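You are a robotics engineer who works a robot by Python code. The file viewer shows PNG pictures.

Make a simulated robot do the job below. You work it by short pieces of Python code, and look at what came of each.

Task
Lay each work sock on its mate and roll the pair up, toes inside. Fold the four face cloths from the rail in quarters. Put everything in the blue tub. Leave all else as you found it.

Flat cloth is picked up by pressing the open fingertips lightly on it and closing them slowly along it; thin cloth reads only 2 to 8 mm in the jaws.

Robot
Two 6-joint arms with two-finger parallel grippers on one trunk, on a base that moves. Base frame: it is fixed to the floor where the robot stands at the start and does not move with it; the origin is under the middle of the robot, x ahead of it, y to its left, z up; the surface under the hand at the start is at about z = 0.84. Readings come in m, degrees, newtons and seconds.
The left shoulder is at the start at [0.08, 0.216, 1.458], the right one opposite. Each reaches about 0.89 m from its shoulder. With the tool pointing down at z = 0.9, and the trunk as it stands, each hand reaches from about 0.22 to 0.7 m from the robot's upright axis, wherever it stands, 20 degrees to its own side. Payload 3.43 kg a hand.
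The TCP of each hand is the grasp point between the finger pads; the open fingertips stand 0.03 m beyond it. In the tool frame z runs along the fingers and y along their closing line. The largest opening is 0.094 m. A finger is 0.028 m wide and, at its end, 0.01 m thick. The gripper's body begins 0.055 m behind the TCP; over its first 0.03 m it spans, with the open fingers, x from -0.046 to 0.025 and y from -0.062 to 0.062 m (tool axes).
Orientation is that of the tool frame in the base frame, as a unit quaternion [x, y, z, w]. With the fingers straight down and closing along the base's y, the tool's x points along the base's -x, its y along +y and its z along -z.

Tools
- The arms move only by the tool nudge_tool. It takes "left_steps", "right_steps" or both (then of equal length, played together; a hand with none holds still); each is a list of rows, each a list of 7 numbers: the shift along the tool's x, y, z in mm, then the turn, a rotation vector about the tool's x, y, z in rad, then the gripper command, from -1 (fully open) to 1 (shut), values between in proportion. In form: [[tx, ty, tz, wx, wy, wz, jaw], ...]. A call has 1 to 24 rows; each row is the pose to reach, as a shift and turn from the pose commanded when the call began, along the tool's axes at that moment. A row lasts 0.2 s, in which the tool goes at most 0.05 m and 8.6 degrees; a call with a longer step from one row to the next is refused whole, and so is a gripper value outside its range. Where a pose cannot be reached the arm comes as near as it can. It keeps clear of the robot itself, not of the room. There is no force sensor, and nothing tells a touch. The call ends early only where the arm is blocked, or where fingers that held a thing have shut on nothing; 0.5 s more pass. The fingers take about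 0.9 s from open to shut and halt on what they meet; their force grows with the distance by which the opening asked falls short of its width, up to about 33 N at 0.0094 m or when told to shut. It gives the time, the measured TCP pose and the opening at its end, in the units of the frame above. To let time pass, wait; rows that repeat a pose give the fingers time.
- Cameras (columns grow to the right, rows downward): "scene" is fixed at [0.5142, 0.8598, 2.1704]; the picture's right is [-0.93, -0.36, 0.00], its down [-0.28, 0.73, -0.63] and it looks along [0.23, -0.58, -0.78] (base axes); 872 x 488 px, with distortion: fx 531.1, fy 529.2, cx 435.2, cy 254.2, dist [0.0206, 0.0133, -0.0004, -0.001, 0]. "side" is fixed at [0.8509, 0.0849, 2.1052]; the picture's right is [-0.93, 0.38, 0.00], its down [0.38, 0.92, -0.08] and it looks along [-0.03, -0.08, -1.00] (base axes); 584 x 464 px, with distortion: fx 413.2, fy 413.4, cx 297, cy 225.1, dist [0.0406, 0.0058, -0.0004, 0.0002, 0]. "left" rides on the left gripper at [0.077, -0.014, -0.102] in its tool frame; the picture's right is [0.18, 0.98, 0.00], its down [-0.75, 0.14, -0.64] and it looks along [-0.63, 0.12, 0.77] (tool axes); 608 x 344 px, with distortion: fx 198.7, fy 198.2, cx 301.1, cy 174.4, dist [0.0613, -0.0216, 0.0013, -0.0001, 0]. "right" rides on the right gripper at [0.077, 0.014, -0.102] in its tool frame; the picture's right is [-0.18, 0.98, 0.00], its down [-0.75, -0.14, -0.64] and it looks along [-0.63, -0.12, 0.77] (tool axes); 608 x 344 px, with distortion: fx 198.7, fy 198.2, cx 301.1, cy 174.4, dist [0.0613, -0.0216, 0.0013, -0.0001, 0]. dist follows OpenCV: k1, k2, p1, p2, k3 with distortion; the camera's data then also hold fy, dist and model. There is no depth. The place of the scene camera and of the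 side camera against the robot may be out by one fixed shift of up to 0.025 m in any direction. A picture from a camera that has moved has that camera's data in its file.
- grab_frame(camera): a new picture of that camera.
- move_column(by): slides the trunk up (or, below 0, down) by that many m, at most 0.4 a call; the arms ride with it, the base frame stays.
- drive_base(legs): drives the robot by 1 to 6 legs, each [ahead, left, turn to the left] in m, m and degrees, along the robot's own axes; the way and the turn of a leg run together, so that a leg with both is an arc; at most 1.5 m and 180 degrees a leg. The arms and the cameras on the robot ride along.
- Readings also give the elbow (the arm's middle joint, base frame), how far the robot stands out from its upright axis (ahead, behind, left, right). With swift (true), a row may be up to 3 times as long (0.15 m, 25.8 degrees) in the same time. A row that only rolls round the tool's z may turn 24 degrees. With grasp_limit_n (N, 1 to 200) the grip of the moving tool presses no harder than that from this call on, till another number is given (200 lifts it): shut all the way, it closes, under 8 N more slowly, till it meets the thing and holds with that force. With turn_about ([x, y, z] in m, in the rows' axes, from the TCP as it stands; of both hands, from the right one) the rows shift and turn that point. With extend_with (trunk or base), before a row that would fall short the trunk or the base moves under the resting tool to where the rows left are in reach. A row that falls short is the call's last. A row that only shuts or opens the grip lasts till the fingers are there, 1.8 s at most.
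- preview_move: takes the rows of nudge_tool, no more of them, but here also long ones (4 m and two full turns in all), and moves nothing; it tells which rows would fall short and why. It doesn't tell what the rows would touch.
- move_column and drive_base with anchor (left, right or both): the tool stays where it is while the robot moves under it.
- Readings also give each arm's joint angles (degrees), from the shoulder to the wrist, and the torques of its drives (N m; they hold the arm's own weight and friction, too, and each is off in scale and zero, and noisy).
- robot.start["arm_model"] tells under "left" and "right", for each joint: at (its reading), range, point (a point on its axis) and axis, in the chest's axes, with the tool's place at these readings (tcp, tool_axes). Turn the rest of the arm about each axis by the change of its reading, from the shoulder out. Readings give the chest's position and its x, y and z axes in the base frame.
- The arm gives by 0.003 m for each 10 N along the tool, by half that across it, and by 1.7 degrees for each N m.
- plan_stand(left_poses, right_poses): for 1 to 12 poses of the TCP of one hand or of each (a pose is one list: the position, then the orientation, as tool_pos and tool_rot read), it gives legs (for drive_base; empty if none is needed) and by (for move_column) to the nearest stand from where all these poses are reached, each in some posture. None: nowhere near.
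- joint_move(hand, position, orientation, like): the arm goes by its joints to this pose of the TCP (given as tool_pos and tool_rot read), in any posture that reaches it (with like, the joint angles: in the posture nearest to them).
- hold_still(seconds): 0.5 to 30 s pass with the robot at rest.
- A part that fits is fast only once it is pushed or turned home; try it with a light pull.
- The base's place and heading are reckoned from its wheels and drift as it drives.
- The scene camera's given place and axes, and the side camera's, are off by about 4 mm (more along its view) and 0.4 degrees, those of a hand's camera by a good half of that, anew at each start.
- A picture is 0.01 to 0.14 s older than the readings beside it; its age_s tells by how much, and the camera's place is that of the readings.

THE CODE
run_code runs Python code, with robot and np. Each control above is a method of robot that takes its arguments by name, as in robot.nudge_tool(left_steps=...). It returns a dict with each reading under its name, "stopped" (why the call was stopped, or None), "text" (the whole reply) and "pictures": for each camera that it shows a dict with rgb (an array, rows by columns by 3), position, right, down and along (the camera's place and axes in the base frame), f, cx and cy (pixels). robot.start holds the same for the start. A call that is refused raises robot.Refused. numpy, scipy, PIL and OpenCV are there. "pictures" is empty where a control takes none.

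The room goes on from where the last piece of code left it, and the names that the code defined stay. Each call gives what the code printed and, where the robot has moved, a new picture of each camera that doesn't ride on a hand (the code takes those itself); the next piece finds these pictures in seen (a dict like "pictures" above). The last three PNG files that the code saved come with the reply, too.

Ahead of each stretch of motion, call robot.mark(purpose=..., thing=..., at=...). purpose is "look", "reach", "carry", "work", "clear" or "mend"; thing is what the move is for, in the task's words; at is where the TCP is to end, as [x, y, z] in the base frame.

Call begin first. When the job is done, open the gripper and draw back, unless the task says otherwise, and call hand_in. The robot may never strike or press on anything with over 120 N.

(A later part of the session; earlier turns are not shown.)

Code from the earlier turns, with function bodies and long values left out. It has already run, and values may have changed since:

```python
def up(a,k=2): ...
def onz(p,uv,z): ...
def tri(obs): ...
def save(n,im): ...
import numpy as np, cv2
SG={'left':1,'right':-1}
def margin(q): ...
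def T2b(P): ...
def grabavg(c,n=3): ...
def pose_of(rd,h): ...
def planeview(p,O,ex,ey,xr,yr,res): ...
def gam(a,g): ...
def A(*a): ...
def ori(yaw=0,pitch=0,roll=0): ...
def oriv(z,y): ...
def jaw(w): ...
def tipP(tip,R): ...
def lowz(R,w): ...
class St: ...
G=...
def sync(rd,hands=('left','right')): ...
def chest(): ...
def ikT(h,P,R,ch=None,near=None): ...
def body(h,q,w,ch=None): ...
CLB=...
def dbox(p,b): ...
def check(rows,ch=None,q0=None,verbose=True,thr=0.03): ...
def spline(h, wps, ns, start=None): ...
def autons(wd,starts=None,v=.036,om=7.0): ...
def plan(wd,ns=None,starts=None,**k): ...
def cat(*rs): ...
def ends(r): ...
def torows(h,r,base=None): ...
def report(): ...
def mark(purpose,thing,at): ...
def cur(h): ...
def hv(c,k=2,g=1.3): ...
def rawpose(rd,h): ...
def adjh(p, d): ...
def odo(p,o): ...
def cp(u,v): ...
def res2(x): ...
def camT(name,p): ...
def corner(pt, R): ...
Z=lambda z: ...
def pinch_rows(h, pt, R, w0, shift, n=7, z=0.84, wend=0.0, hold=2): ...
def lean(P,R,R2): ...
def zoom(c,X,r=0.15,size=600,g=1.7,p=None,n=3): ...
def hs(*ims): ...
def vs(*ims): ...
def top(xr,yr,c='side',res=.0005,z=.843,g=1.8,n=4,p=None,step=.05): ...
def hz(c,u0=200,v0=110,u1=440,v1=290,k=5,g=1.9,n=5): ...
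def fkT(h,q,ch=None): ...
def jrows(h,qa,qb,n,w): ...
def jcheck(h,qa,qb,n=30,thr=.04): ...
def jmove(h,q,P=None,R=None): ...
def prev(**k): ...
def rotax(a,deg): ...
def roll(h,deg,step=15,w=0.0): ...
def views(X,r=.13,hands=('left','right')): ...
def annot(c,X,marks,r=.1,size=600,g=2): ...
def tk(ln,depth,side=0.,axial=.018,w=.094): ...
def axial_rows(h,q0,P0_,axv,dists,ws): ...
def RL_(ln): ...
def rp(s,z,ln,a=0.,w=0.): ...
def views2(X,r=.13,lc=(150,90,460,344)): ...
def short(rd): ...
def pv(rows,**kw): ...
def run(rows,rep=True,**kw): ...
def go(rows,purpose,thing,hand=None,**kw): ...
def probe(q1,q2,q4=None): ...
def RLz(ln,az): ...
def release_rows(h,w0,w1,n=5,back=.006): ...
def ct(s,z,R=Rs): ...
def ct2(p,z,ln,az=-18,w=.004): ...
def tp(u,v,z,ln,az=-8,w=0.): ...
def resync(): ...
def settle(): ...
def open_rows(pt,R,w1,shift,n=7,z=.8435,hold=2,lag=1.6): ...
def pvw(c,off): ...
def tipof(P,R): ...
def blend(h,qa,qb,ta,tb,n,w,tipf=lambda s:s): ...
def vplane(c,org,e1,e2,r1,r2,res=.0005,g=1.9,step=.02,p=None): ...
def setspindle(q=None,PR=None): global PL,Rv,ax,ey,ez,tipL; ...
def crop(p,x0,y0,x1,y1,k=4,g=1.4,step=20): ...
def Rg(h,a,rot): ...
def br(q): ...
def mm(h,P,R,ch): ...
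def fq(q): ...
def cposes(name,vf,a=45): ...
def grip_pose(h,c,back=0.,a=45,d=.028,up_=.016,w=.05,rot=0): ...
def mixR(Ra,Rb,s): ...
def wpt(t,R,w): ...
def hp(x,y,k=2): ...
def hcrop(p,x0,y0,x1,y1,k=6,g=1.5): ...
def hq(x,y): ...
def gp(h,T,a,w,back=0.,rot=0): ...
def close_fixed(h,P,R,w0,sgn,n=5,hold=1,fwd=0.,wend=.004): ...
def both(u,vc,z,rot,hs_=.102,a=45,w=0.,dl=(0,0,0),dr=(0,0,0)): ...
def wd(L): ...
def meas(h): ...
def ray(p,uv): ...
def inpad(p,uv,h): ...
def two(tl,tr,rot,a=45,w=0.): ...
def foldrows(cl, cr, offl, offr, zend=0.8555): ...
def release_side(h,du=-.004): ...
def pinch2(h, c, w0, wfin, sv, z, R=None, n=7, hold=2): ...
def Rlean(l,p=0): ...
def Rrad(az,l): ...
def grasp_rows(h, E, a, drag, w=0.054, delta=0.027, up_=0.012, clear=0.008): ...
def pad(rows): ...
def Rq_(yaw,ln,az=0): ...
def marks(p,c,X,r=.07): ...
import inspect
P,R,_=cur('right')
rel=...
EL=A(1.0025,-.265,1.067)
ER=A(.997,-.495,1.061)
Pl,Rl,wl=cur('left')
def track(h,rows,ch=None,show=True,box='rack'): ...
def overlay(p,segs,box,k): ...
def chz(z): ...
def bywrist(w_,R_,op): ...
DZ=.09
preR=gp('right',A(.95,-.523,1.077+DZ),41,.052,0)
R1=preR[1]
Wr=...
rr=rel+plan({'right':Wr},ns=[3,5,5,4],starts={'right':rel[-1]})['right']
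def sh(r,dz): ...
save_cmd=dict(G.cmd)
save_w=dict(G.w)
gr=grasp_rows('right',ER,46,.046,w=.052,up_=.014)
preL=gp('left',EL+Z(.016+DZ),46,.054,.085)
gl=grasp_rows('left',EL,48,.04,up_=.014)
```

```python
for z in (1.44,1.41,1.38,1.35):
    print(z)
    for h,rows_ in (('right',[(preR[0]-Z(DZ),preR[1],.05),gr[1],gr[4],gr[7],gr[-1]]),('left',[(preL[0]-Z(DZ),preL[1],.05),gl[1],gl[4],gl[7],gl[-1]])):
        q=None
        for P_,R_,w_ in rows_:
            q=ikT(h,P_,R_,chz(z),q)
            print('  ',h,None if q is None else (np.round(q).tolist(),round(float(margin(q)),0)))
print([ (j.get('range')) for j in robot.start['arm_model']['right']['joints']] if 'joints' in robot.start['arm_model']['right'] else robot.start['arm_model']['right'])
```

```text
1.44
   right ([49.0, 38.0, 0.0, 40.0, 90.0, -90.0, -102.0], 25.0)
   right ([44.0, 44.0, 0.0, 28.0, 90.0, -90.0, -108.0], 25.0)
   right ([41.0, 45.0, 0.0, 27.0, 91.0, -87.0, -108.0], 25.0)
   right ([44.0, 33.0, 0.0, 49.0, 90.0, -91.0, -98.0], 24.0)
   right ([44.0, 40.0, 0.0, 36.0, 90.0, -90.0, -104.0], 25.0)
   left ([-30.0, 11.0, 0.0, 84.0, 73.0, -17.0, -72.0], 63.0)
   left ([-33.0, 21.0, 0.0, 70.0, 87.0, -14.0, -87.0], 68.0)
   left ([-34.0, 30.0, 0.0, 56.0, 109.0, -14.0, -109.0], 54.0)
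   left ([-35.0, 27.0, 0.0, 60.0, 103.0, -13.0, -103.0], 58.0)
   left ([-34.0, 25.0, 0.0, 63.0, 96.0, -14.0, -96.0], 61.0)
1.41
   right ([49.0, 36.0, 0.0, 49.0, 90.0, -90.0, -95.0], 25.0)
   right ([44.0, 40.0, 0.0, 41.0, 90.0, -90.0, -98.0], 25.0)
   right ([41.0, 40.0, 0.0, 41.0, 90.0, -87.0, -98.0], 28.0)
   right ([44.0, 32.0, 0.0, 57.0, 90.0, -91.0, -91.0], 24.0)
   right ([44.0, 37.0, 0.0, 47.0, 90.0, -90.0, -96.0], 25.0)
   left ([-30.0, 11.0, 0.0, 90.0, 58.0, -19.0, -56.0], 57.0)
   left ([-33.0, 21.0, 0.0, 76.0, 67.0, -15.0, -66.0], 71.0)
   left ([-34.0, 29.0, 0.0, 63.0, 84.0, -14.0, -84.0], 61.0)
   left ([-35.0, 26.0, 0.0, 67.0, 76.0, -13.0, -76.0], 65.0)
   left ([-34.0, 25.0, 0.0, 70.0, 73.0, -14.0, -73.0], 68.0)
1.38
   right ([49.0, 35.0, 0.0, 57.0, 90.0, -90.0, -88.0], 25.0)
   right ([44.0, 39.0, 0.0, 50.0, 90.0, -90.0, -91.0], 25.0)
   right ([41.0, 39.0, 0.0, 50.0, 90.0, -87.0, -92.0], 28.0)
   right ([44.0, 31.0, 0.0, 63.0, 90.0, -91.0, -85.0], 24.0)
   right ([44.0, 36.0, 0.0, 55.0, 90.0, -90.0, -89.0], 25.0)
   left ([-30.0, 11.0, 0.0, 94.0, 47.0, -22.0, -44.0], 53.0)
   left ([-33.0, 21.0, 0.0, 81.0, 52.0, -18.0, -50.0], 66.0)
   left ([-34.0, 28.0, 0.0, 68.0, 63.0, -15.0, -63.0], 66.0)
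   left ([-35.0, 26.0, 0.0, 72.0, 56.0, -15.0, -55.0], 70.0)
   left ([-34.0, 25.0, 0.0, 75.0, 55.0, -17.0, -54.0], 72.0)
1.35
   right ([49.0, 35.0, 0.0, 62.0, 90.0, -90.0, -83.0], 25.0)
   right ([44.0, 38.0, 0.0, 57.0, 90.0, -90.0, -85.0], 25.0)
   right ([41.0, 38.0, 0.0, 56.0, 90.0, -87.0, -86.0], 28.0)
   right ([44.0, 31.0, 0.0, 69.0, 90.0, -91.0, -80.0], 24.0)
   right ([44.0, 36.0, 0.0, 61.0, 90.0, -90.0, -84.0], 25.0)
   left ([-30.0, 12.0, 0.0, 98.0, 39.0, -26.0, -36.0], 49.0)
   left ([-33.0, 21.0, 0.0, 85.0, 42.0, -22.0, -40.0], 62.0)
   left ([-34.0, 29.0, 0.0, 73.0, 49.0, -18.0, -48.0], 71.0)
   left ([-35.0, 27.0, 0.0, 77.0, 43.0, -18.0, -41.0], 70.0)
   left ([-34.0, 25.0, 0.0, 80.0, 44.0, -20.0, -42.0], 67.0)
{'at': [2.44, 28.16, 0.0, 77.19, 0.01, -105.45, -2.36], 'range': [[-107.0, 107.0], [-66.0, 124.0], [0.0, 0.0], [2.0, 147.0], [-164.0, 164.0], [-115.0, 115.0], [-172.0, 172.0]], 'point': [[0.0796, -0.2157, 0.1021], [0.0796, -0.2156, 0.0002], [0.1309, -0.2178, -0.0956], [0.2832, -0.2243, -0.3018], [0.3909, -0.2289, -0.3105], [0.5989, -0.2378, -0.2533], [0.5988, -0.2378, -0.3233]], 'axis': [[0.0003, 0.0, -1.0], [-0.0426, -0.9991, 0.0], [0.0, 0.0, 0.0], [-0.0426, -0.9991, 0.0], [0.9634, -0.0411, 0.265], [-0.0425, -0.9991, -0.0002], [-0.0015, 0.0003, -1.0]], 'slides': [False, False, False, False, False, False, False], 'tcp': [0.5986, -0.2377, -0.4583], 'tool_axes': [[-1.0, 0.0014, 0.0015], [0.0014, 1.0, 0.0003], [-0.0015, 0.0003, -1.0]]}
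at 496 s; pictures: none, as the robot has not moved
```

```python
preR=gp('right',A(.95,-.523,1.078),41,.052,0);R1=preR[1]
Wr=[bywrist((.66,-.46,1.135),mixR(R,R1,.14),.04),bywrist((.695,-.53,1.135),mixR(R,R1,.45),.05),bywrist((.737,-.615,1.105),mixR(R,R1,.77),.052),preR]
for w_ in Wr: print(tipof(*w_[:2]))
rr=rel+plan({'right':Wr},ns=[3,5,5,4],starts={'right':rel[-1]})['right']
preL=gp('left',EL+Z(.016),46,.054,.085)
Wl=[wpt((.865,.17,1.04),mixR(Rl,preL[1],.25),.054),wpt((.895,-.02,1.085),mixR(Rl,preL[1],.7),.054),preL]
rl=[cur('left')]*5+plan({'left':Wl},ns=[5,7,6])['left']
rows=pad({'right':rr,'left':rl})
check(rows,thr=.04);print(pv(rows))
VF=.09
vc=-.38
L=[both(.925,vc+.02,1.115,6,.098,46),both(.865,vc+.10,1.175,16,.099),both(.82,vc+.22,1.225,28,.1),both(.785,vc+.36,1.20,38,.1),both(.77,VF,1.12,45,.1)]
g=pad({'left':gl,'right':gr})
po=plan(wd(L),ns=[3,4,4,5,4],starts={h:g[h][-1] for h in SG})
allr={h:rows[h]+g[h]+po[h] for h in SG}
cl=CLB.pop('purple');check(allr,thr=.04);CLB['purple']=cl
print(pv(allr))
track('right',po['right']);track('left',po['left'])
```

```text
[ 0.8348 -0.4605  0.978 ]
[ 0.9119 -0.4978  1.0506]
[ 0.9484 -0.5148  1.0834]
[ 0.95  -0.523  1.078]
rows 23 | close: [(('right', 'tubR', 'arm'), 0.03, 'body', 0), (('right', 'tubN', 'arm'), 0.036, 'body', 4), (('right', 'rack', 'arm'), 0.023, 'upper', 21), (('right', 'table', 'tip'), 0.014, 'tip', 1), (('right', 'tubR', 'tip'), 0.039, 'tip', 9), (('right', 'purple', 'tip'), 0.038, 'tip', 20)]
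  right min margin 25 at row 22 [49.0, 38.0, 0.0, 40.0, 90.0, -90.0, -102.0] end [49.0, 38.0, 0.0, 40.0, 90.0, -90.0, -102.0] max dq 11
  left min margin 16 at row 0 [39.0, 10.0, 0.0, 92.0, 61.0, -99.0, -46.0] end [-30.0, 11.0, 0.0, 84.0, 73.0, -17.0, -72.0] max dq 10
True
rows 58 | close: [(('left', 'tubL', 'arm'), 0.02, 'cam', 28), (('right', 'tubR', 'arm'), 0.009, 'cam', 27), (('right', 'tubN', 'arm'), 0.036, 'body', 4), (('right', 'rack', 'arm'), 0.023, 'upper', 21), (('right', 'table', 'tip'), 0.014, 'tip', 1), (('right', 'tubR', 'tip'), 0.039, 'tip', 9)]
  left min margin 2 at row 51 [4.0, -2.0, 0.0, 145.0, 48.0, -89.0, -4.0] end [37.0, -2.0, 0.0, 129.0, 66.0, -109.0, -22.0] max dq 31
  right min margin 3 at row 53 [7.0, -3.0, 0.0, 144.0, 51.0, -93.0, -3.0] end [-18.0, -9.0, 0.0, 136.0, 32.0, -75.0, 6.0] max dq 14
True
0 [45.0, 34.0, 0.0, 50.0, 88.0, -91.0, -94.0] el [ 0.575 -0.421  1.162] wr [ 0.795 -0.644  1.095] clr 0.039 upper
1 [46.0, 30.0, 0.0, 61.0, 87.0, -92.0, -86.0] el [ 0.558 -0.407  1.144] wr [ 0.778 -0.636  1.113] clr 0.037 upper
2 [46.0, 26.0, 0.0, 71.0, 86.0, -93.0, -79.0] el [ 0.543 -0.395  1.132] wr [ 0.763 -0.627  1.132] clr 0.040 upper
3 [46.0, 23.0, 0.0, 80.0, 85.0, -94.0, -72.0] el [ 0.529 -0.381  1.12 ] wr [ 0.747 -0.613  1.154] clr 0.042 fore
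4 [46.0, 19.0, 0.0, 89.0, 83.0, -95.0, -64.0] el [ 0.516 -0.366  1.11 ] wr [ 0.732 -0.593  1.176] clr 0.046 fore
5 [45.0, 16.0, 0.0, 98.0, 82.0, -95.0, -57.0] el [ 0.505 -0.352  1.102] wr [ 0.718 -0.57   1.199] clr 0.047 fore
6 [44.0, 13.0, 0.0, 106.0, 81.0, -96.0, -50.0] el [ 0.496 -0.338  1.096] wr [ 0.705 -0.545  1.221] clr 0.052 fore
7 [43.0, 11.0, 0.0, 114.0, 79.0, -97.0, -42.0] el [ 0.489 -0.328  1.092] wr [ 0.695 -0.519  1.245] clr 0.060 fore
8 [40.0, 10.0, 0.0, 121.0, 77.0, -98.0, -34.0] el [ 0.485 -0.318  1.089] wr [ 0.686 -0.488  1.27 ] clr 0.069 fore
9 [37.0, 8.0, 0.0, 128.0, 74.0, -99.0, -26.0] el [ 0.482 -0.308  1.087] wr [ 0.679 -0.457  1.291] clr 0.080 fore
10 [33.0, 7.0, 0.0, 133.0, 71.0, -99.0, -20.0] el [ 0.477 -0.298  1.085] wr [ 0.673 -0.426  1.303] clr 0.094 fore
11 [29.0, 5.0, 0.0, 136.0, 68.0, -99.0, -16.0] el [ 0.468 -0.287  1.082] wr [ 0.668 -0.398  1.306] clr 0.108 fore
12 [24.0, 3.0, 0.0, 140.0, 64.0, -98.0, -13.0] el [ 0.458 -0.276  1.08 ] wr [ 0.663 -0.369  1.308] clr 0.123 fore
13 [19.0, 0.0, 0.0, 142.0, 60.0, -97.0, -10.0] el [ 0.448 -0.268  1.078] wr [ 0.659 -0.342  1.307] clr 0.138 fore
14 [13.0, -1.0, 0.0, 143.0, 56.0, -95.0, -7.0] el [ 0.438 -0.261  1.077] wr [ 0.656 -0.314  1.305] clr 0.153 fore
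15 [7.0, -3.0, 0.0, 144.0, 51.0, -93.0, -3.0] el [ 0.429 -0.257  1.077] wr [ 0.654 -0.286  1.302] clr 0.167 fore
16 [1.0, -5.0, 0.0, 144.0, 46.0, -90.0, -1.0] el [ 0.419 -0.255  1.076] wr [ 0.653 -0.259  1.294] clr 0.170 upper
17 [-6.0, -6.0, 0.0, 143.0, 41.0, -86.0, 1.0] el [ 0.406 -0.255  1.076] wr [ 0.652 -0.231  1.28 ] clr 0.170 upper
18 [-12.0, -8.0, 0.0, 140.0, 36.0, -81.0, 3.0] el [ 0.396 -0.258  1.076] wr [ 0.652 -0.204  1.26 ] clr 0.167 upper
19 [-18.0, -9.0, 0.0, 136.0, 32.0, -75.0, 6.0] el [ 0.389 -0.261  1.077] wr [ 0.653 -0.176  1.238] clr 0.164 upper
0 [-35.0, 21.0, 0.0, 73.0, 67.0, -13.0, -65.0] el [0.546 0.081 1.115] wr [ 0.805 -0.106  1.098] clr 0.419 body
1 [-37.0, 17.0, 0.0, 81.0, 42.0, -15.0, -39.0] el [0.527 0.091 1.105] wr [ 0.783 -0.101  1.114] clr 0.406 body
2 [-37.0, 14.0, 0.0, 89.0, 27.0, -19.0, -22.0] el [0.511 0.101 1.098] wr [ 0.763 -0.093  1.132] clr 0.398 body
3 [-37.0, 11.0, 0.0, 96.0, 20.0, -25.0, -13.0] el [0.497 0.112 1.092] wr [ 0.746 -0.08   1.153] clr 0.394 body
4 [-36.0, 8.0, 0.0, 104.0, 18.0, -32.0, -9.0] el [0.485 0.123 1.087] wr [ 0.731 -0.061  1.176] clr 0.396 body
5 [-35.0, 6.0, 0.0, 112.0, 17.0, -39.0, -6.0] el [0.474 0.134 1.084] wr [ 0.717 -0.039  1.199] clr 0.403 body
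6 [-33.0, 4.0, 0.0, 119.0, 18.0, -45.0, -4.0] el [0.465 0.143 1.081] wr [ 0.705 -0.015  1.221] clr 0.413 body
7 [-30.0, 2.0, 0.0, 125.0, 20.0, -53.0, -3.0] el [0.458 0.15  1.08 ] wr [0.695 0.012 1.245] clr 0.428 body
8 [-26.0, 2.0, 0.0, 132.0, 23.0, -62.0, -1.0] el [0.456 0.156 1.079] wr [0.686 0.043 1.27 ] clr 0.448 body
9 [-21.0, 1.0, 0.0, 137.0, 27.0, -70.0, -1.0] el [0.455 0.161 1.079] wr [0.679 0.075 1.291] clr 0.471 body
10 [-15.0, 1.0, 0.0, 140.0, 32.0, -76.0, -0.0] el [0.454 0.166 1.079] wr [0.673 0.106 1.303] clr 0.494 body
11 [-9.0, -0.0, 0.0, 143.0, 37.0, -81.0, -1.0] el [0.447 0.171 1.078] wr [0.668 0.135 1.306] clr 0.517 body
12 [-3.0, -1.0, 0.0, 144.0, 43.0, -85.0, -2.0] el [0.441 0.175 1.077] wr [0.663 0.163 1.308] clr 0.541 body
13 [4.0, -2.0, 0.0, 145.0, 48.0, -89.0, -4.0] el [0.437 0.178 1.077] wr [0.659 0.191 1.307] clr 0.565 body
14 [10.0, -2.0, 0.0, 144.0, 53.0, -93.0, -5.0] el [0.435 0.181 1.077] wr [0.656 0.219 1.305] clr 0.589 body
15 [16.0, -2.0, 0.0, 144.0, 57.0, -97.0, -7.0] el [0.436 0.184 1.077] wr [0.654 0.246 1.302] clr 0.602 upper
16 [22.0, -2.0, 0.0, 142.0, 61.0, -101.0, -9.0] el [0.435 0.186 1.077] wr [0.653 0.274 1.294] clr 0.602 upper
17 [28.0, -2.0, 0.0, 138.0, 64.0, -104.0, -13.0] el [0.433 0.187 1.077] wr [0.652 0.301 1.28 ] clr 0.602 upper
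18 [33.0, -3.0, 0.0, 134.0, 65.0, -106.0, -17.0] el [0.431 0.188 1.077] wr [0.652 0.329 1.26 ] clr 0.602 upper
19 [37.0, -2.0, 0.0, 129.0, 66.0, -109.0, -22.0] el [0.431 0.191 1.077] wr [0.653 0.356 1.238] clr 0.602 upper
at 496 s; pictures: scene, side
```

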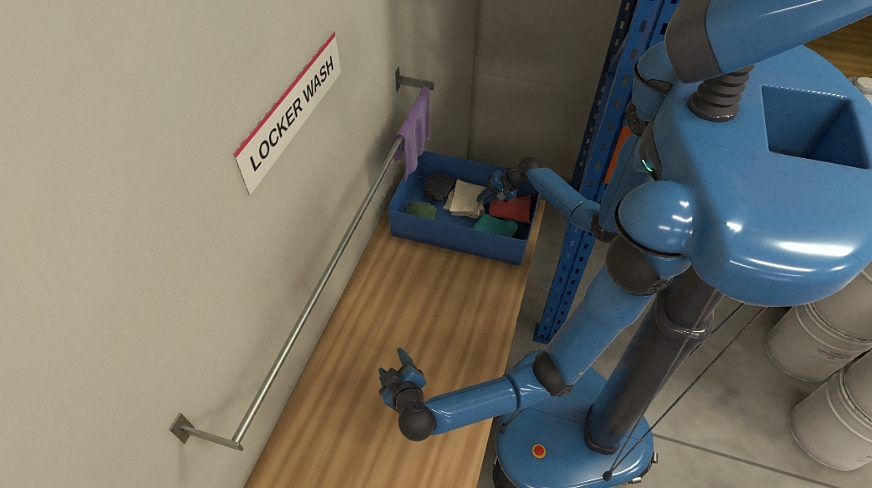

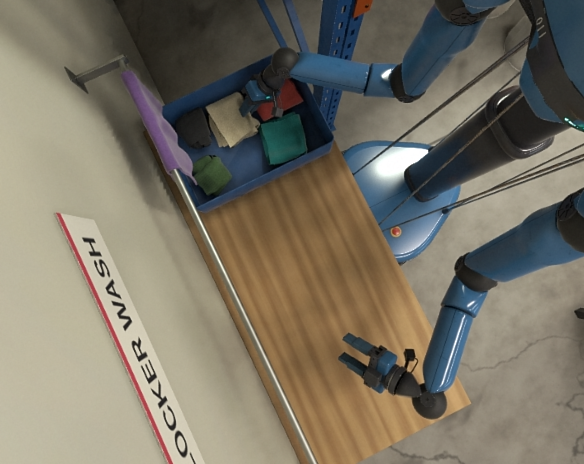

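```python
k=7
ok=go({'right':rr[:k]},'clear','cream face cloth')
if ok:
    rows=pad({'right':rr[k:],'left':plan({'left':Wl},ns=[5,7,6])['left']})
    go(rows,'reach','purple face cloth',hand='right')
pl=grabavg('left',3);pr=grabavg('right',3)
save('a.png',hs(up(gam(pl['rgb'][::-1,::-1].copy(),1.3),1),up(gam(pr['rgb'][::-1,::-1].copy(),1.3),1)))
save('b.png',hs(hcrop(pl,240,170,420,330,4,1.2),hcrop(pr,200,170,380,330,4,1.2)))
save('c.png',top((.6,1.06),(-.56,-.22),'side',res=.0005,z=.855,g=1.3))
```

```text
rows 7 | close: [(('right', 'table', 'tip'), 0.014, 'tip', 1)]
  right min margin 36 at row 6 [39.0, -7.0, 0.0, 111.0, 26.0, -71.0, 45.0] end [39.0, -7.0, 0.0, 111.0, 26.0, -71.0, 45.0] max dq 4
left tip [0.8554 0.272  0.9998] err mm [ 0.4  2.  -0.2] deg 0.4 open 0.0544 q [39.2, 9.8, 0.0, 91.9, 61.0, -98.8, -45.9] tq [0.77, 12.13, 0.92, 6.04, 0.96, -0.08, 0.17]
right tip [ 0.8027 -0.4507  0.9398] err mm [0.6 1.3 0.5] deg 0.3 open 0.0347 q [39.1, -7.4, 0.0, 111.4, 25.8, -71.6, 45.0] tq [-0.52, 8.43, 0.64, 8.15, 0.66, 0.85, 0.14]
t 498.3 chest [ 0.332 -0.038  1.44 ] stopped None
rows 18 | close: []
  right min margin 25 at row 15 [49.0, 38.0, 0.0, 40.0, 90.0, -90.0, -102.0] end [49.0, 38.0, 0.0, 40.0, 90.0, -90.0, -102.0] max dq 11
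  left min margin 18 at row 0 [37.0, 8.0, 0.0, 95.0, 62.0, -97.0, -46.0] end [-30.0, 11.0, 0.0, 84.0, 73.0, -17.0, -72.0] max dq 10
left tip [ 0.9446 -0.2019  1.0828] err mm [ 1.   1.8 -0.1] deg 0.4 open 0.0544 q [-29.5, 10.7, 0.0, 84.7, 71.1, -16.8, -70.3] tq [0.79, 13.14, 0.66, 7.54, 0.26, 0.17, 0.16]
right tip [ 0.9503 -0.5208  1.0785] err mm [0.4 2.2 0.7] deg 0.4 open 0.0526 q [48.9, 37.5, 0.0, 41.8, 89.7, -90.3, -100.7] tq [-0.25, 23.95, 1.24, 7.27, 1.64, -0.28, 0.07]
t 502.9 chest [ 0.332 -0.039  1.44 ] stopped None
at 503 s; pictures: scene, side, a.png, b.png, c.png
```

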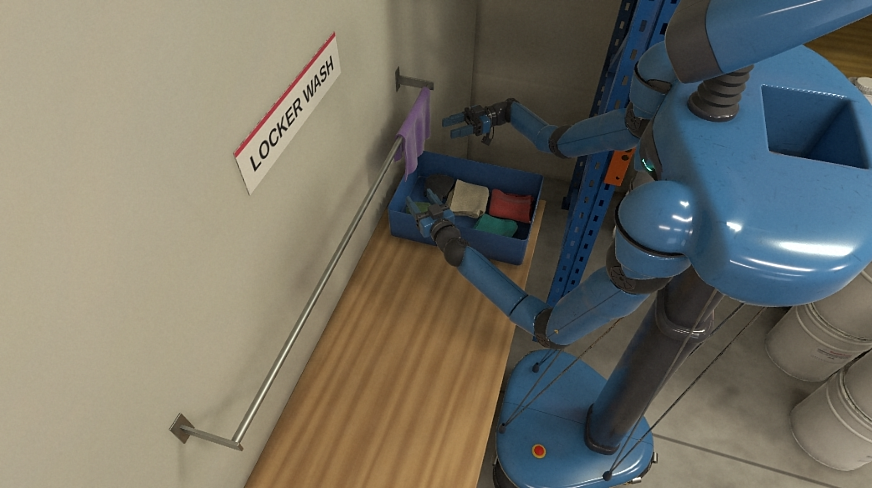

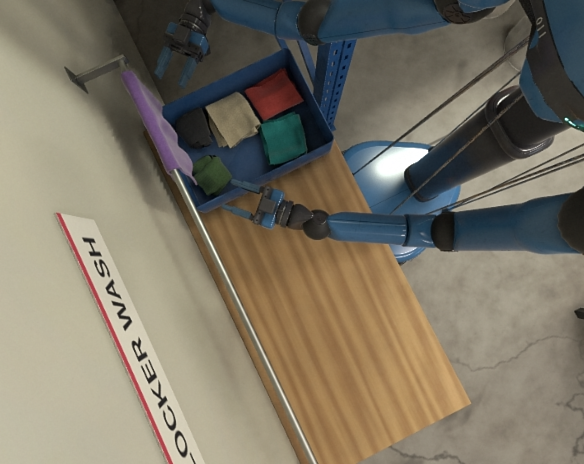

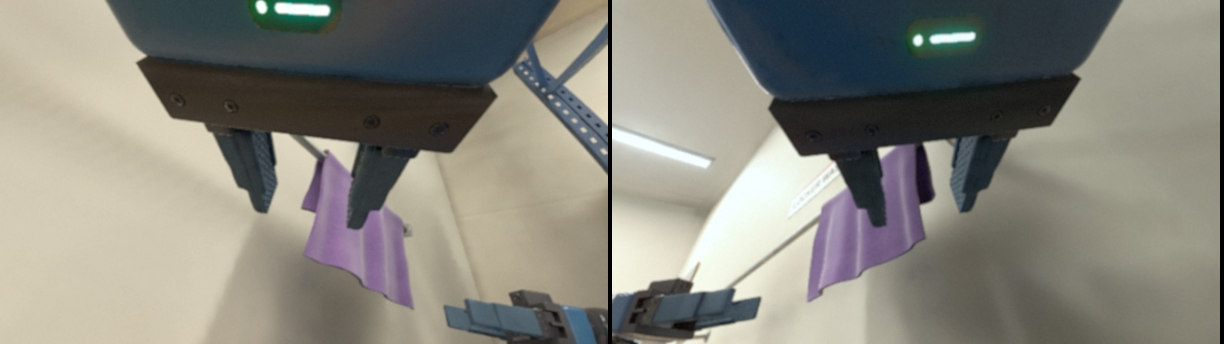

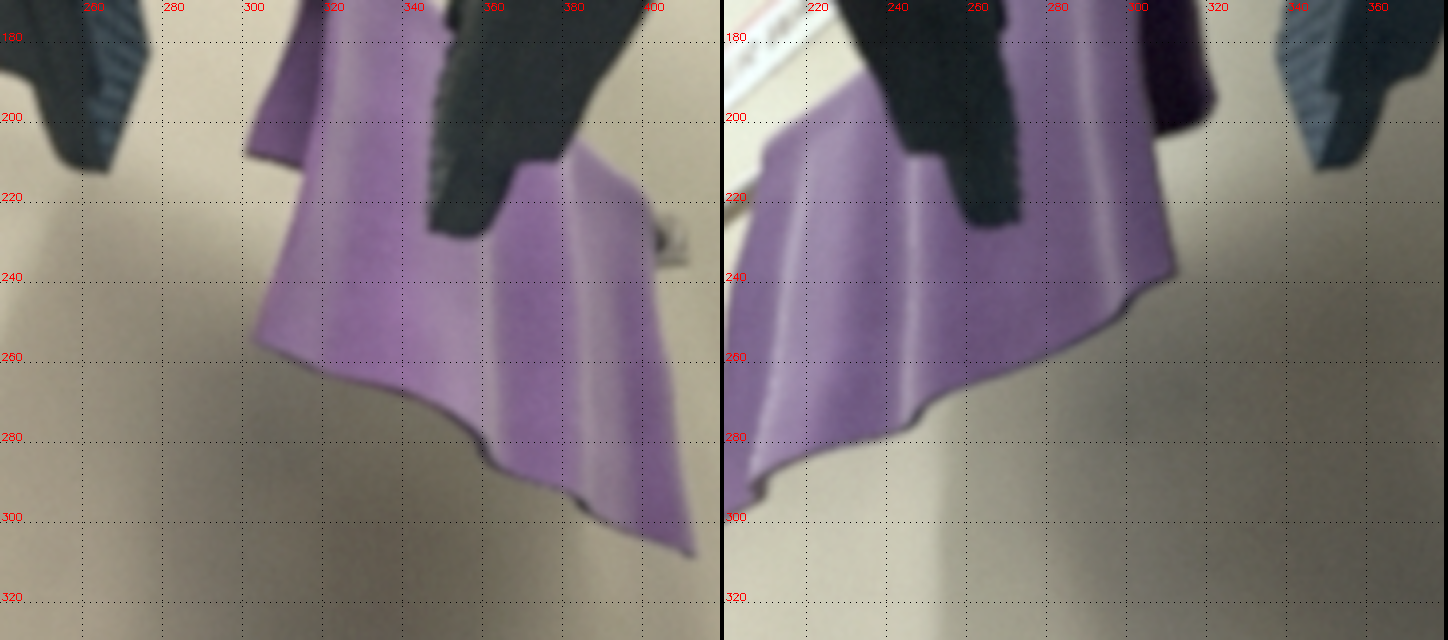

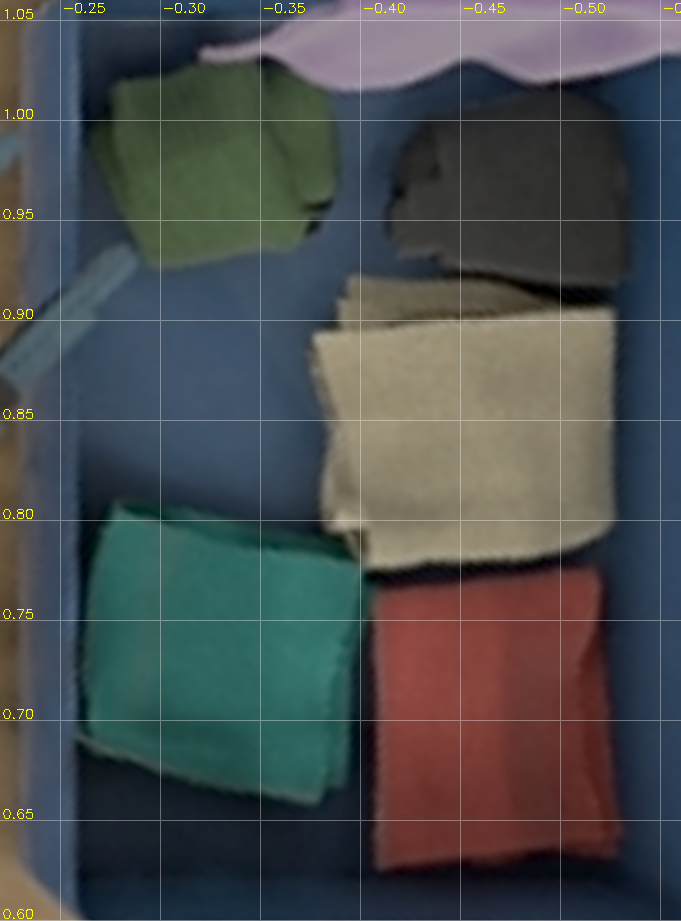

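```python
save('a.png',hcrop(pr,170,250,250,320,8,1.2))
ps=grabavg('side',4);pc=grabavg('scene',4)
print('L',tri([(pl,hq(302.5,254.5)),(pr,hq(196.5,301))]),tri([(pl,hq(302.5,254.5)),(pr,hq(196.5,301)),(ps,(196,184)),(pc,(405,181))]))
print('R',tri([(pl,hq(413,309)),(pr,hq(312.5,238))]))
print('bulge L',tri([(pl,hq(360,281)),(pr,hq(247,273))]))
print('back flap L',tri([(pl,hq(301,208)),(pc,(394,160))]))
# lower hem on z plane from the left and right cameras
for uv in [(302.5,254.5),(320,262),(340,267),(352,273),(360,282),(368,288),(382,293),(388,299),(400,304),(413,309)]:
    print('l',uv,onz(pl,hq(*uv),1.064).round(3))
for uv in [(312.5,238),(303,242),(298,248),(290,253),(270,261),(252,268),(245,276),(225,281),(208,288)]:
    print('r',uv,onz(pr,hq(*uv),1.062).round(3))
```

```text
L (array([ 1.0046, -0.2604,  1.0711]), [0.001, 0.001]) (array([ 1.0032, -0.2619,  1.0708]), [0.0024, 0.001, 0.0012, 0.0019])
R (array([ 0.9935, -0.4871,  1.0713]), [0.0004, 0.0004])
bulge L (array([ 1.0076, -0.3694,  1.0759]), [0.0004, 0.0004])
back flap L (array([ 1.0346, -0.2691,  1.1365]), [0.0006, 0.0006])
l (302.5, 254.5) [ 0.989 -0.246  1.064]
l (320, 262) [ 0.985 -0.267  1.064]
l (340, 267) [ 0.973 -0.282  1.064]
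l (352, 273) [ 0.972 -0.3    1.064]
l (360, 282) [ 0.982 -0.33   1.064]
l (368, 288) [ 0.986 -0.353  1.064]
l (382, 293) [ 0.98  -0.372  1.064]
l (388, 299) [ 0.987 -0.4    1.064]
l (400, 304) [ 0.983 -0.422  1.064]
l (413, 309) [ 0.977 -0.446  1.064]
r (312.5, 238) [ 0.971 -0.503  1.062]
r (303, 242) [ 0.97  -0.493  1.062]
r (298, 248) [ 0.976 -0.482  1.062]
r (290, 253) [ 0.978 -0.47   1.062]
r (270, 261) [ 0.974 -0.448  1.062]
r (252, 268) [ 0.969 -0.428  1.062]
r (245, 276) [ 0.979 -0.405  1.062]
r (225, 281) [ 0.967 -0.387  1.062]
r (208, 288) [ 0.963 -0.363  1.062]
at 503 s; pictures: a.png
```

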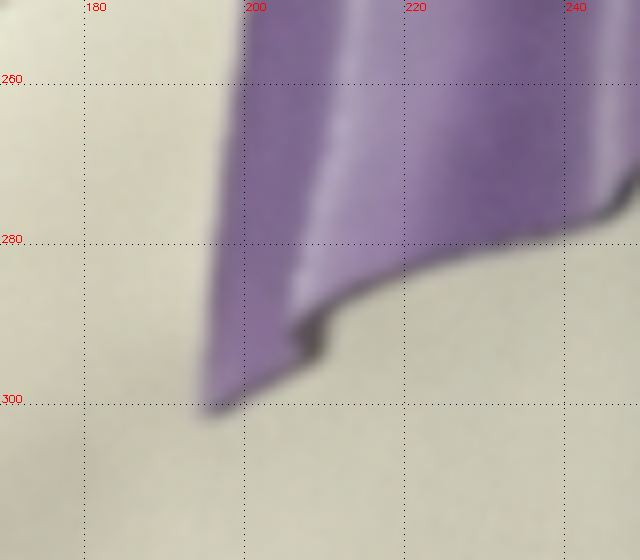

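```python
EL=A(1.004,-.2615,1.071);ER=A(.9935,-.4885,1.071)
rows=pad({'left':grasp_rows('left',EL,48,drag=.05,up_=.0135),'right':grasp_rows('right',ER,46,.044,w=.052,up_=.0135)})
CLB.pop('purple',None)
go(rows,'reach','purple face cloth',hand='right')
pl=grabavg('left',3);pr=grabavg('right',3)
save('b.png',hs(hcrop(pl,240,150,440,330,4,1.4),hcrop(pr,170,150,370,330,4,1.4)))
save('a.png',hs(zoom('side',A(.98,-.375,1.1),.2,700,1.5,n=2),zoom('scene',A(.98,-.375,1.1),.2,700,1.5,n=2)))
```

```text
rows 16 | close: [(('right', 'tubR', 'arm'), 0.015, 'cam', 4)]
  left min margin 53 at row 5 [-34.0, 30.0, 0.0, 55.0, 107.0, -15.0, -108.0] end [-34.0, 23.0, 0.0, 67.0, 89.0, -13.0, -89.0] max dq 10
  right min margin 25 at row 7 [44.0, 31.0, 0.0, 54.0, 90.0, -90.0, -95.0] end [44.0, 37.0, 0.0, 44.0, 90.0, -90.0, -99.0] max dq 7
left tip [ 0.9788 -0.2775  1.0864] err mm [ 0.9  1.5 -0.2] deg 0.3 open 0.0034 q [-34.1, 23.2, 0.0, 66.9, 90.2, -13.5, -89.9] tq [0.64, 16.84, 1.17, 7.25, 0.21, -0.1, 0.22]
right tip [ 0.9744 -0.4694  1.0872] err mm [0.5 2.3 0.6] deg 0.3 open 0.0032 q [43.5, 36.9, 0.0, 44.2, 90.0, -89.9, -98.7] tq [-0.58, 23.15, 0.54, 7.86, 1.63, -0.32, 0.12]
t 506.6 chest [ 0.332 -0.039  1.44 ] stopped None
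at 507 s; pictures: scene, side, b.png, a.png
```

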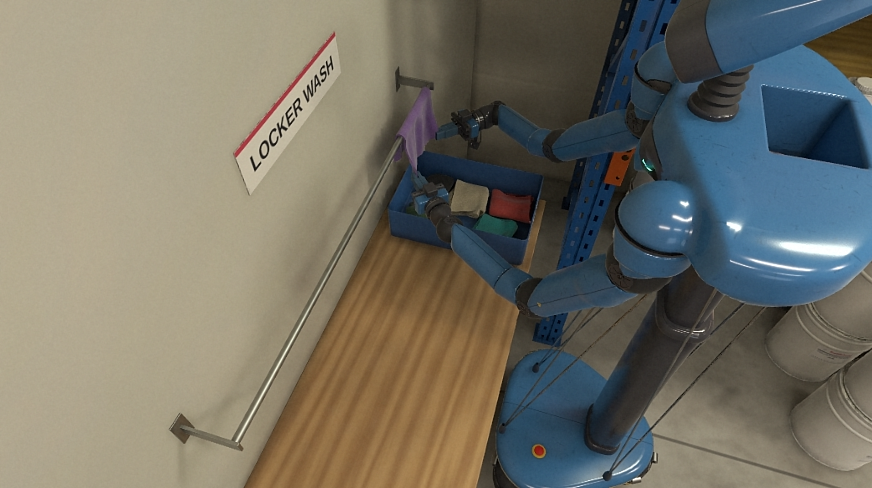

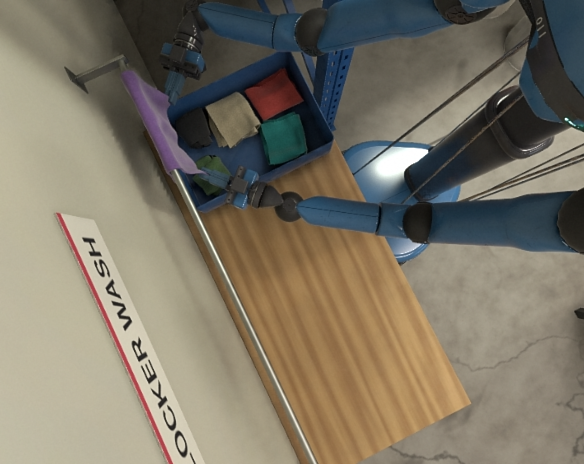

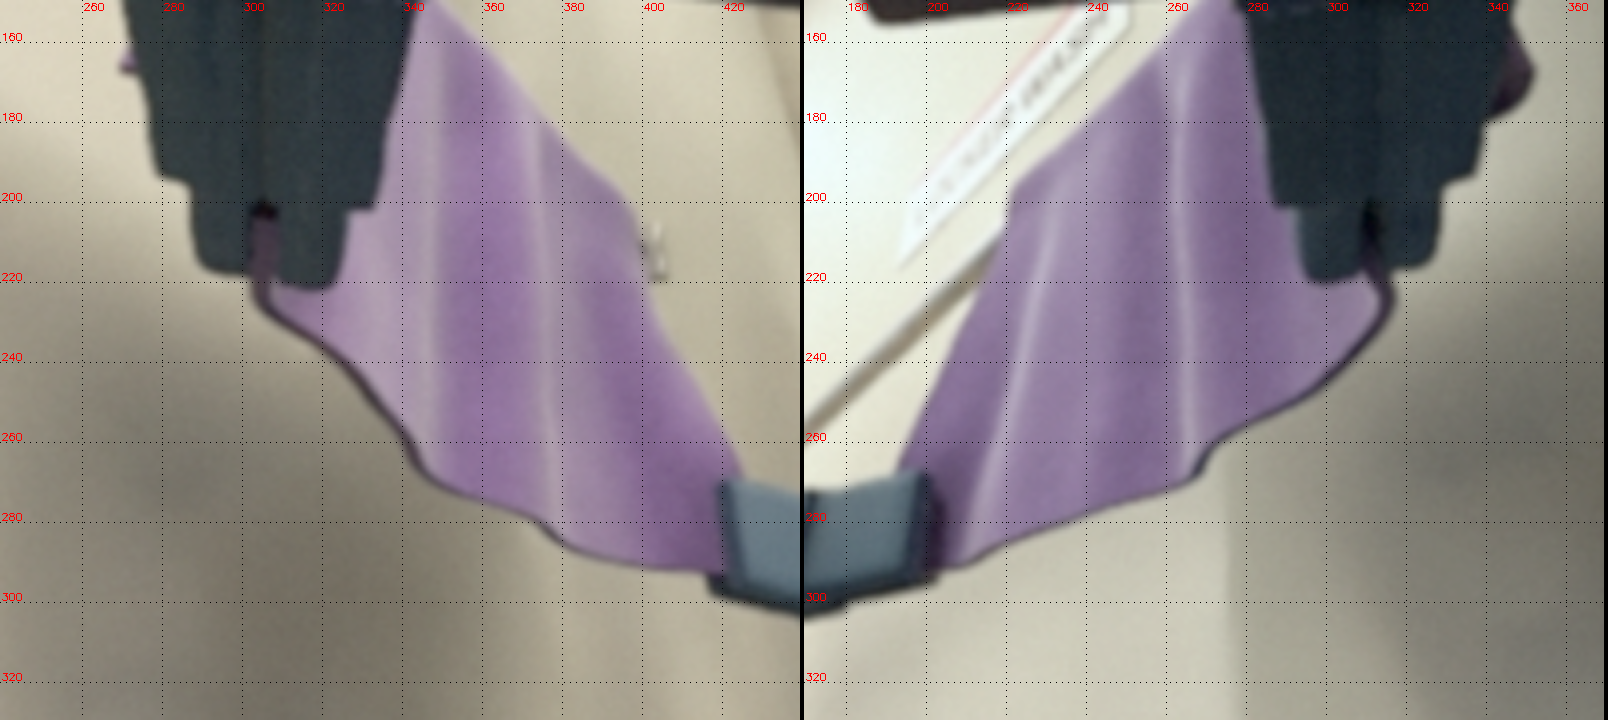

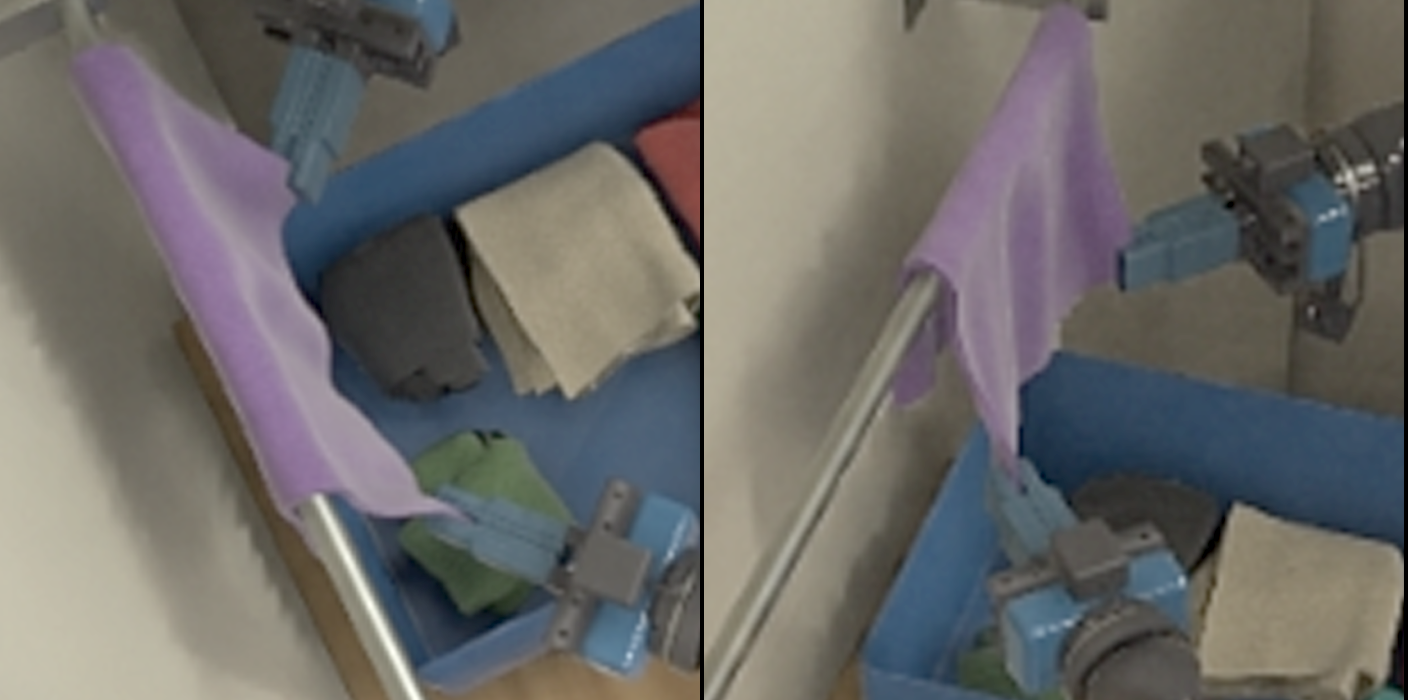

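```python
VF=.09
L=[both(.925,-.358,1.118,6,.098,46),both(.868,-.305,1.175,14,.099),both(.815,-.22,1.222,20,.1),both(.80,-.09,1.222,27,.1),both(.785,.025,1.185,37,.1),both(.77,VF,1.112,45,.1)]
po=plan(wd(L),ns=[4,4,4,4,4,4])
check(po,thr=.04);print(pv(po))
c_=track('right',po['right'],show=False);print(np.round(c_,3))
q=None
for P_,R_,w_ in po['left']:
    q=ikT('left',P_,R_,None,q);print(np.round(q).tolist())
```

```text
rows 24 | close: [(('right', 'tubR', 'arm'), 0.03, 'cam', 0), (('right', 'rack', 'arm'), 0.039, 'upper', 1)]
  left min margin 2 at row 15 [0.0, -5.0, 0.0, 145.0, 46.0, -81.0, -9.0] end [37.0, -3.0, 0.0, 128.0, 66.0, -108.0, -24.0] max dq 20
  right min margin 3 at row 17 [9.0, -4.0, 0.0, 144.0, 53.0, -89.0, -9.0] end [-18.0, -10.0, 0.0, 135.0, 33.0, -74.0, 5.0] max dq 8
True
[0.041 0.039 0.039 0.041 0.042 0.043 0.044 0.042 0.044 0.047 0.05  0.058
 0.072 0.089 0.108 0.128 0.147 0.163 0.17  0.17  0.17  0.168 0.165 0.162]
[-35.0, 21.0, 0.0, 72.0, 70.0, -13.0, -69.0]
[-36.0, 18.0, 0.0, 78.0, 52.0, -14.0, -49.0]
[-36.0, 16.0, 0.0, 84.0, 37.0, -16.0, -33.0]
[-37.0, 14.0, 0.0, 90.0, 27.0, -20.0, -22.0]
[-37.0, 12.0, 0.0, 96.0, 20.0, -24.0, -14.0]
[-37.0, 10.0, 0.0, 102.0, 17.0, -30.0, -9.0]
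[-37.0, 8.0, 0.0, 109.0, 15.0, -36.0, -5.0]
[-36.0, 6.0, 0.0, 115.0, 14.0, -42.0, -2.0]
[-35.0, 4.0, 0.0, 121.0, 14.0, -47.0, -1.0]
[-33.0, 2.0, 0.0, 127.0, 15.0, -53.0, 0.0]
[-31.0, 1.0, 0.0, 133.0, 17.0, -58.0, 0.0]
[-28.0, -1.0, 0.0, 137.0, 21.0, -62.0, -0.0]
[-22.0, -3.0, 0.0, 140.0, 26.0, -66.0, -2.0]
[-15.0, -4.0, 0.0, 142.0, 32.0, -71.0, -5.0]
[-7.0, -5.0, 0.0, 144.0, 39.0, -76.0, -7.0]
[0.0, -5.0, 0.0, 145.0, 46.0, -81.0, -9.0]
[8.0, -4.0, 0.0, 145.0, 51.0, -87.0, -10.0]
[15.0, -3.0, 0.0, 144.0, 57.0, -92.0, -11.0]
[21.0, -3.0, 0.0, 142.0, 61.0, -96.0, -13.0]
[26.0, -2.0, 0.0, 140.0, 64.0, -100.0, -14.0]
[30.0, -2.0, 0.0, 137.0, 65.0, -103.0, -16.0]
[33.0, -2.0, 0.0, 134.0, 66.0, -105.0, -18.0]
[35.0, -2.0, 0.0, 131.0, 66.0, -107.0, -21.0]
[37.0, -3.0, 0.0, 128.0, 66.0, -108.0, -24.0]
at 507 s; pictures: scene, side
```

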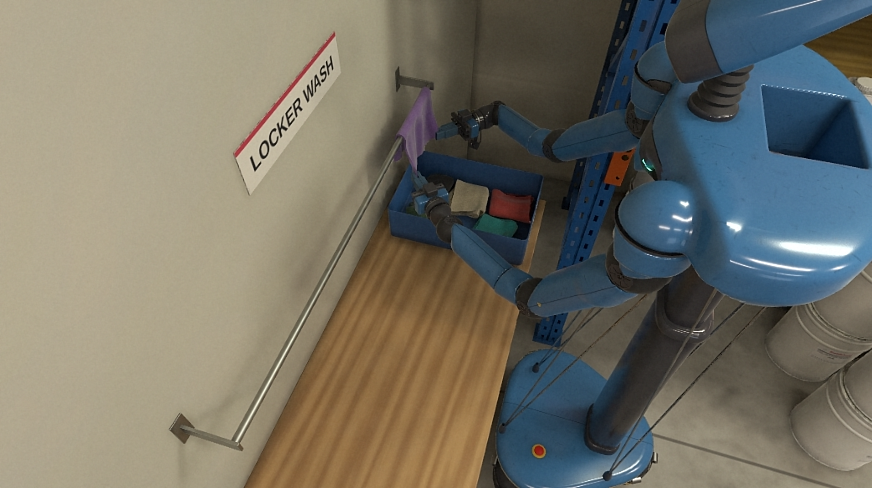

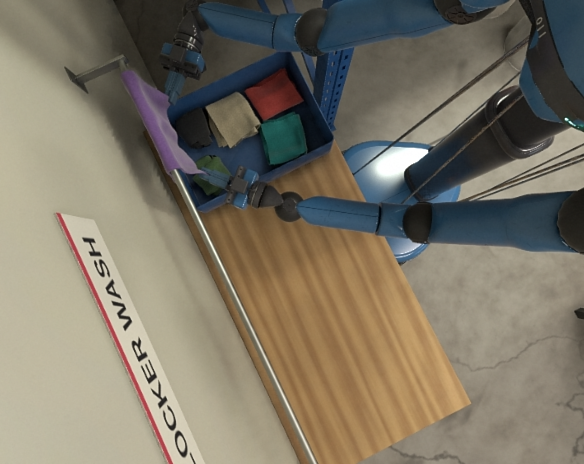

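```python
L=[both(.927,-.358,1.116,7,.098,46),both(.87,-.305,1.173,14,.099),both(.822,-.22,1.219,19,.1),both(.812,-.09,1.219,25,.1),both(.792,.025,1.182,36,.1),both(.77,VF,1.112,45,.1)]
po=plan(wd(L),ns=[5,3,4,4,4,4])
go(po,'carry','purple face cloth',hand='right')
pl=grabavg('left',3);pr=grabavg('right',3)
save('b.png',hs(hcrop(pl,400,240,480,330,7),hcrop(pr,140,240,220,330,7)))
save('a.png',hs(zoom('side',A(.8,VF,1.0),.22,700,1.5,n=2),zoom('scene',A(.8,VF,1.0),.22,700,1.5,n=2)))
```

```text
rows 24 | close: []
  left min margin 4 at row 16 [7.0, -4.0, 0.0, 143.0, 52.0, -84.0, -12.0] end [37.0, -3.0, 0.0, 128.0, 66.0, -108.0, -24.0] max dq 16
  right min margin 5 at row 18 [2.0, -5.0, 0.0, 142.0, 47.0, -85.0, -8.0] end [-18.0, -10.0, 0.0, 135.0, 33.0, -74.0, 5.0] max dq 11
left tip [0.7706 0.1921 1.112 ] err mm [0.7 2.2 0. ] deg 0.3 open 0.0034 q [37.4, -2.5, 0.0, 127.8, 65.8, -108.3, -23.8] tq [0.63, 7.86, 0.45, 5.33, 0.8, 0.37, 0.13]
right tip [ 0.7709 -0.0076  1.1127] err mm [0.9 2.4 0.7] deg 0.3 open 0.0032 q [-18.8, -9.8, 0.0, 135.1, 32.2, -73.5, 4.7] tq [0.06, 7.44, 0.7, 7.75, 0.79, 0.99, 0.14]
t 512.7 chest [ 0.332 -0.038  1.44 ] stopped None
at 515 s; pictures: scene, side, b.png, a.png
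```

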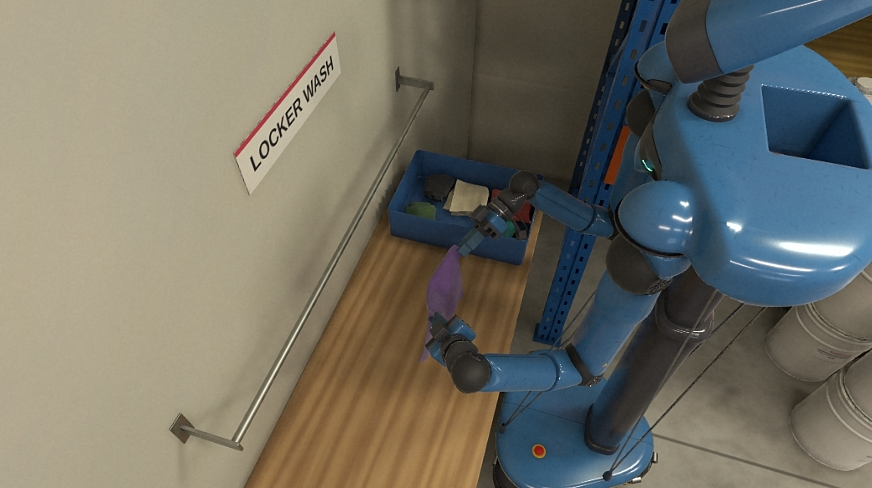

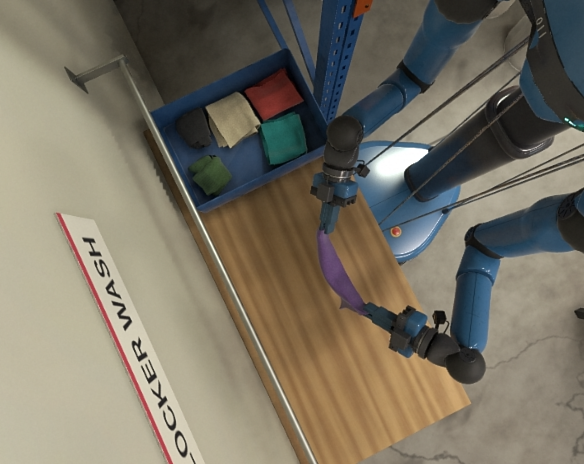

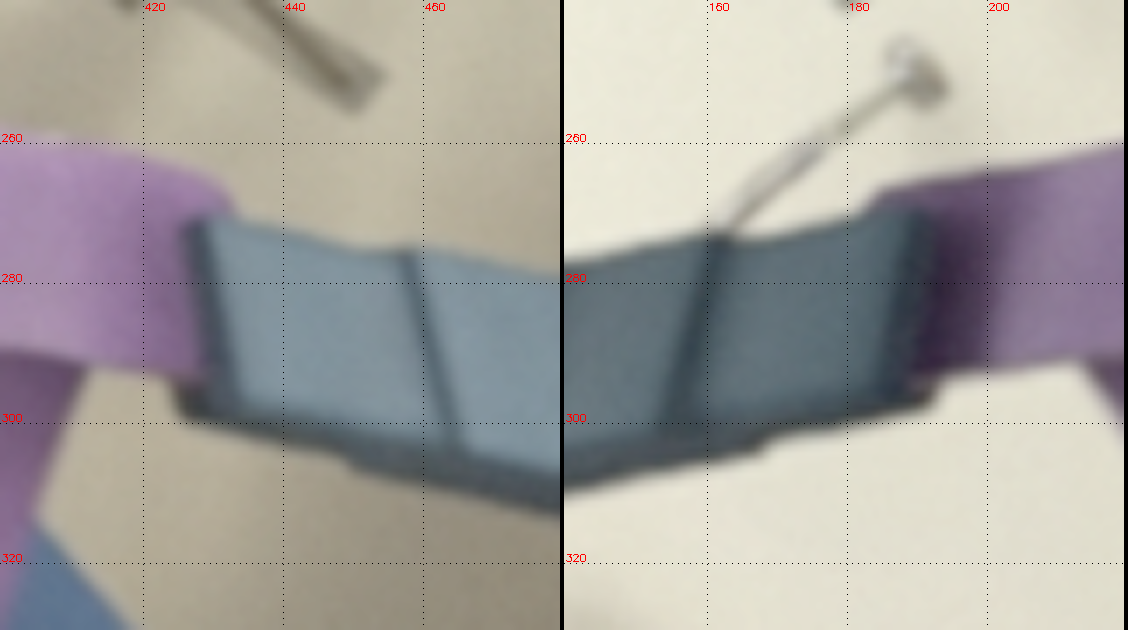

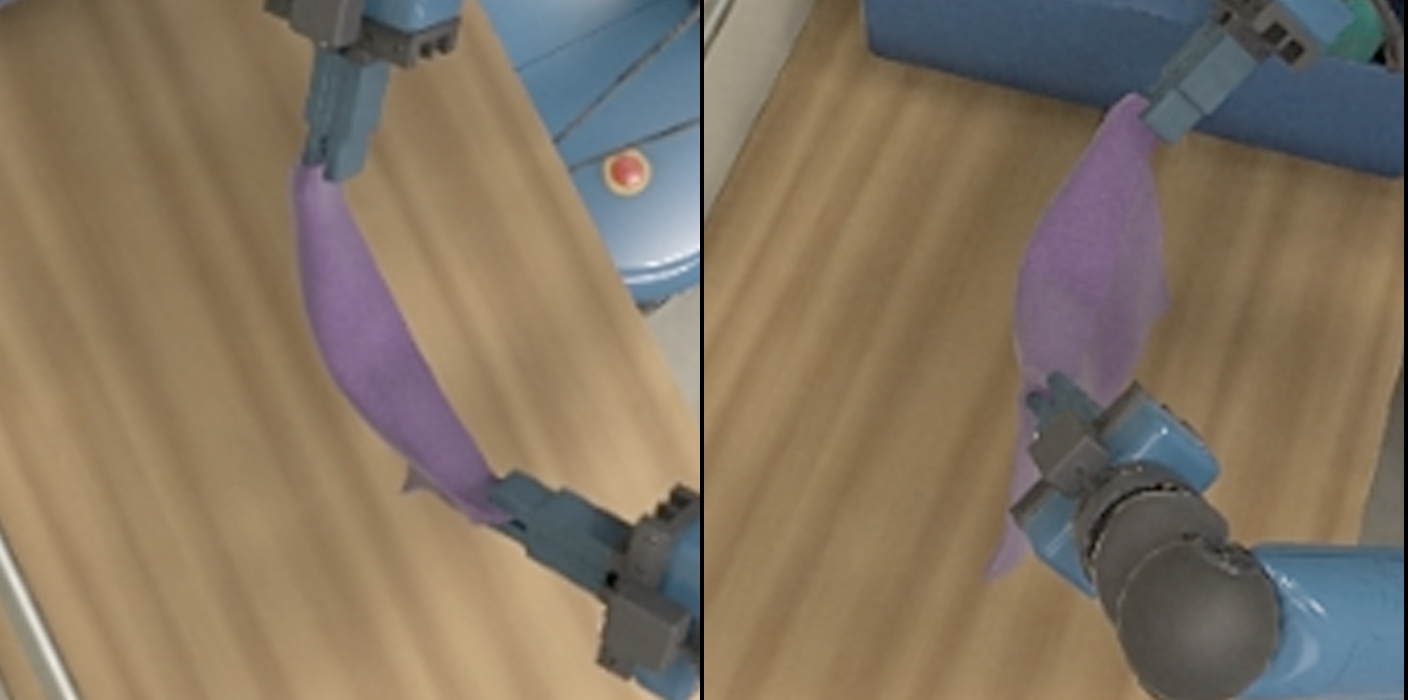

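```python
print('right: side edge',inpad(pl,hq(433,270),'right'),'hem',inpad(pl,hq(424,293.5),'right'))
print('left: side edge',inpad(pr,hq(182,269),'left'),'hem',inpad(pr,hq(193,293.5),'left'))
ps=grabavg('side',4);pc=grabavg('scene',4)
save('a.png',hs(hcrop(pl,260,170,460,344,4,1.3),hcrop(pr,150,170,350,344,4,1.3)))
save('b.png',hs(crop(ps,305,220,385,325,7,1.4),crop(pc,405,235,480,370,6,1.4)))
print(tri([(ps,(339.5,307)),(pc,(420,361))]))
```

```text
right: side edge [-0.0172 -0.     -0.0125] hem [ 0.0108 -0.      0.0029]
left: side edge [-0.0182  0.     -0.0131] hem [ 0.0115 -0.      0.0051]
(array([0.8119, 0.195 , 0.8851]), [0.0014, 0.0014])
at 515 s; pictures: a.png, b.png
```

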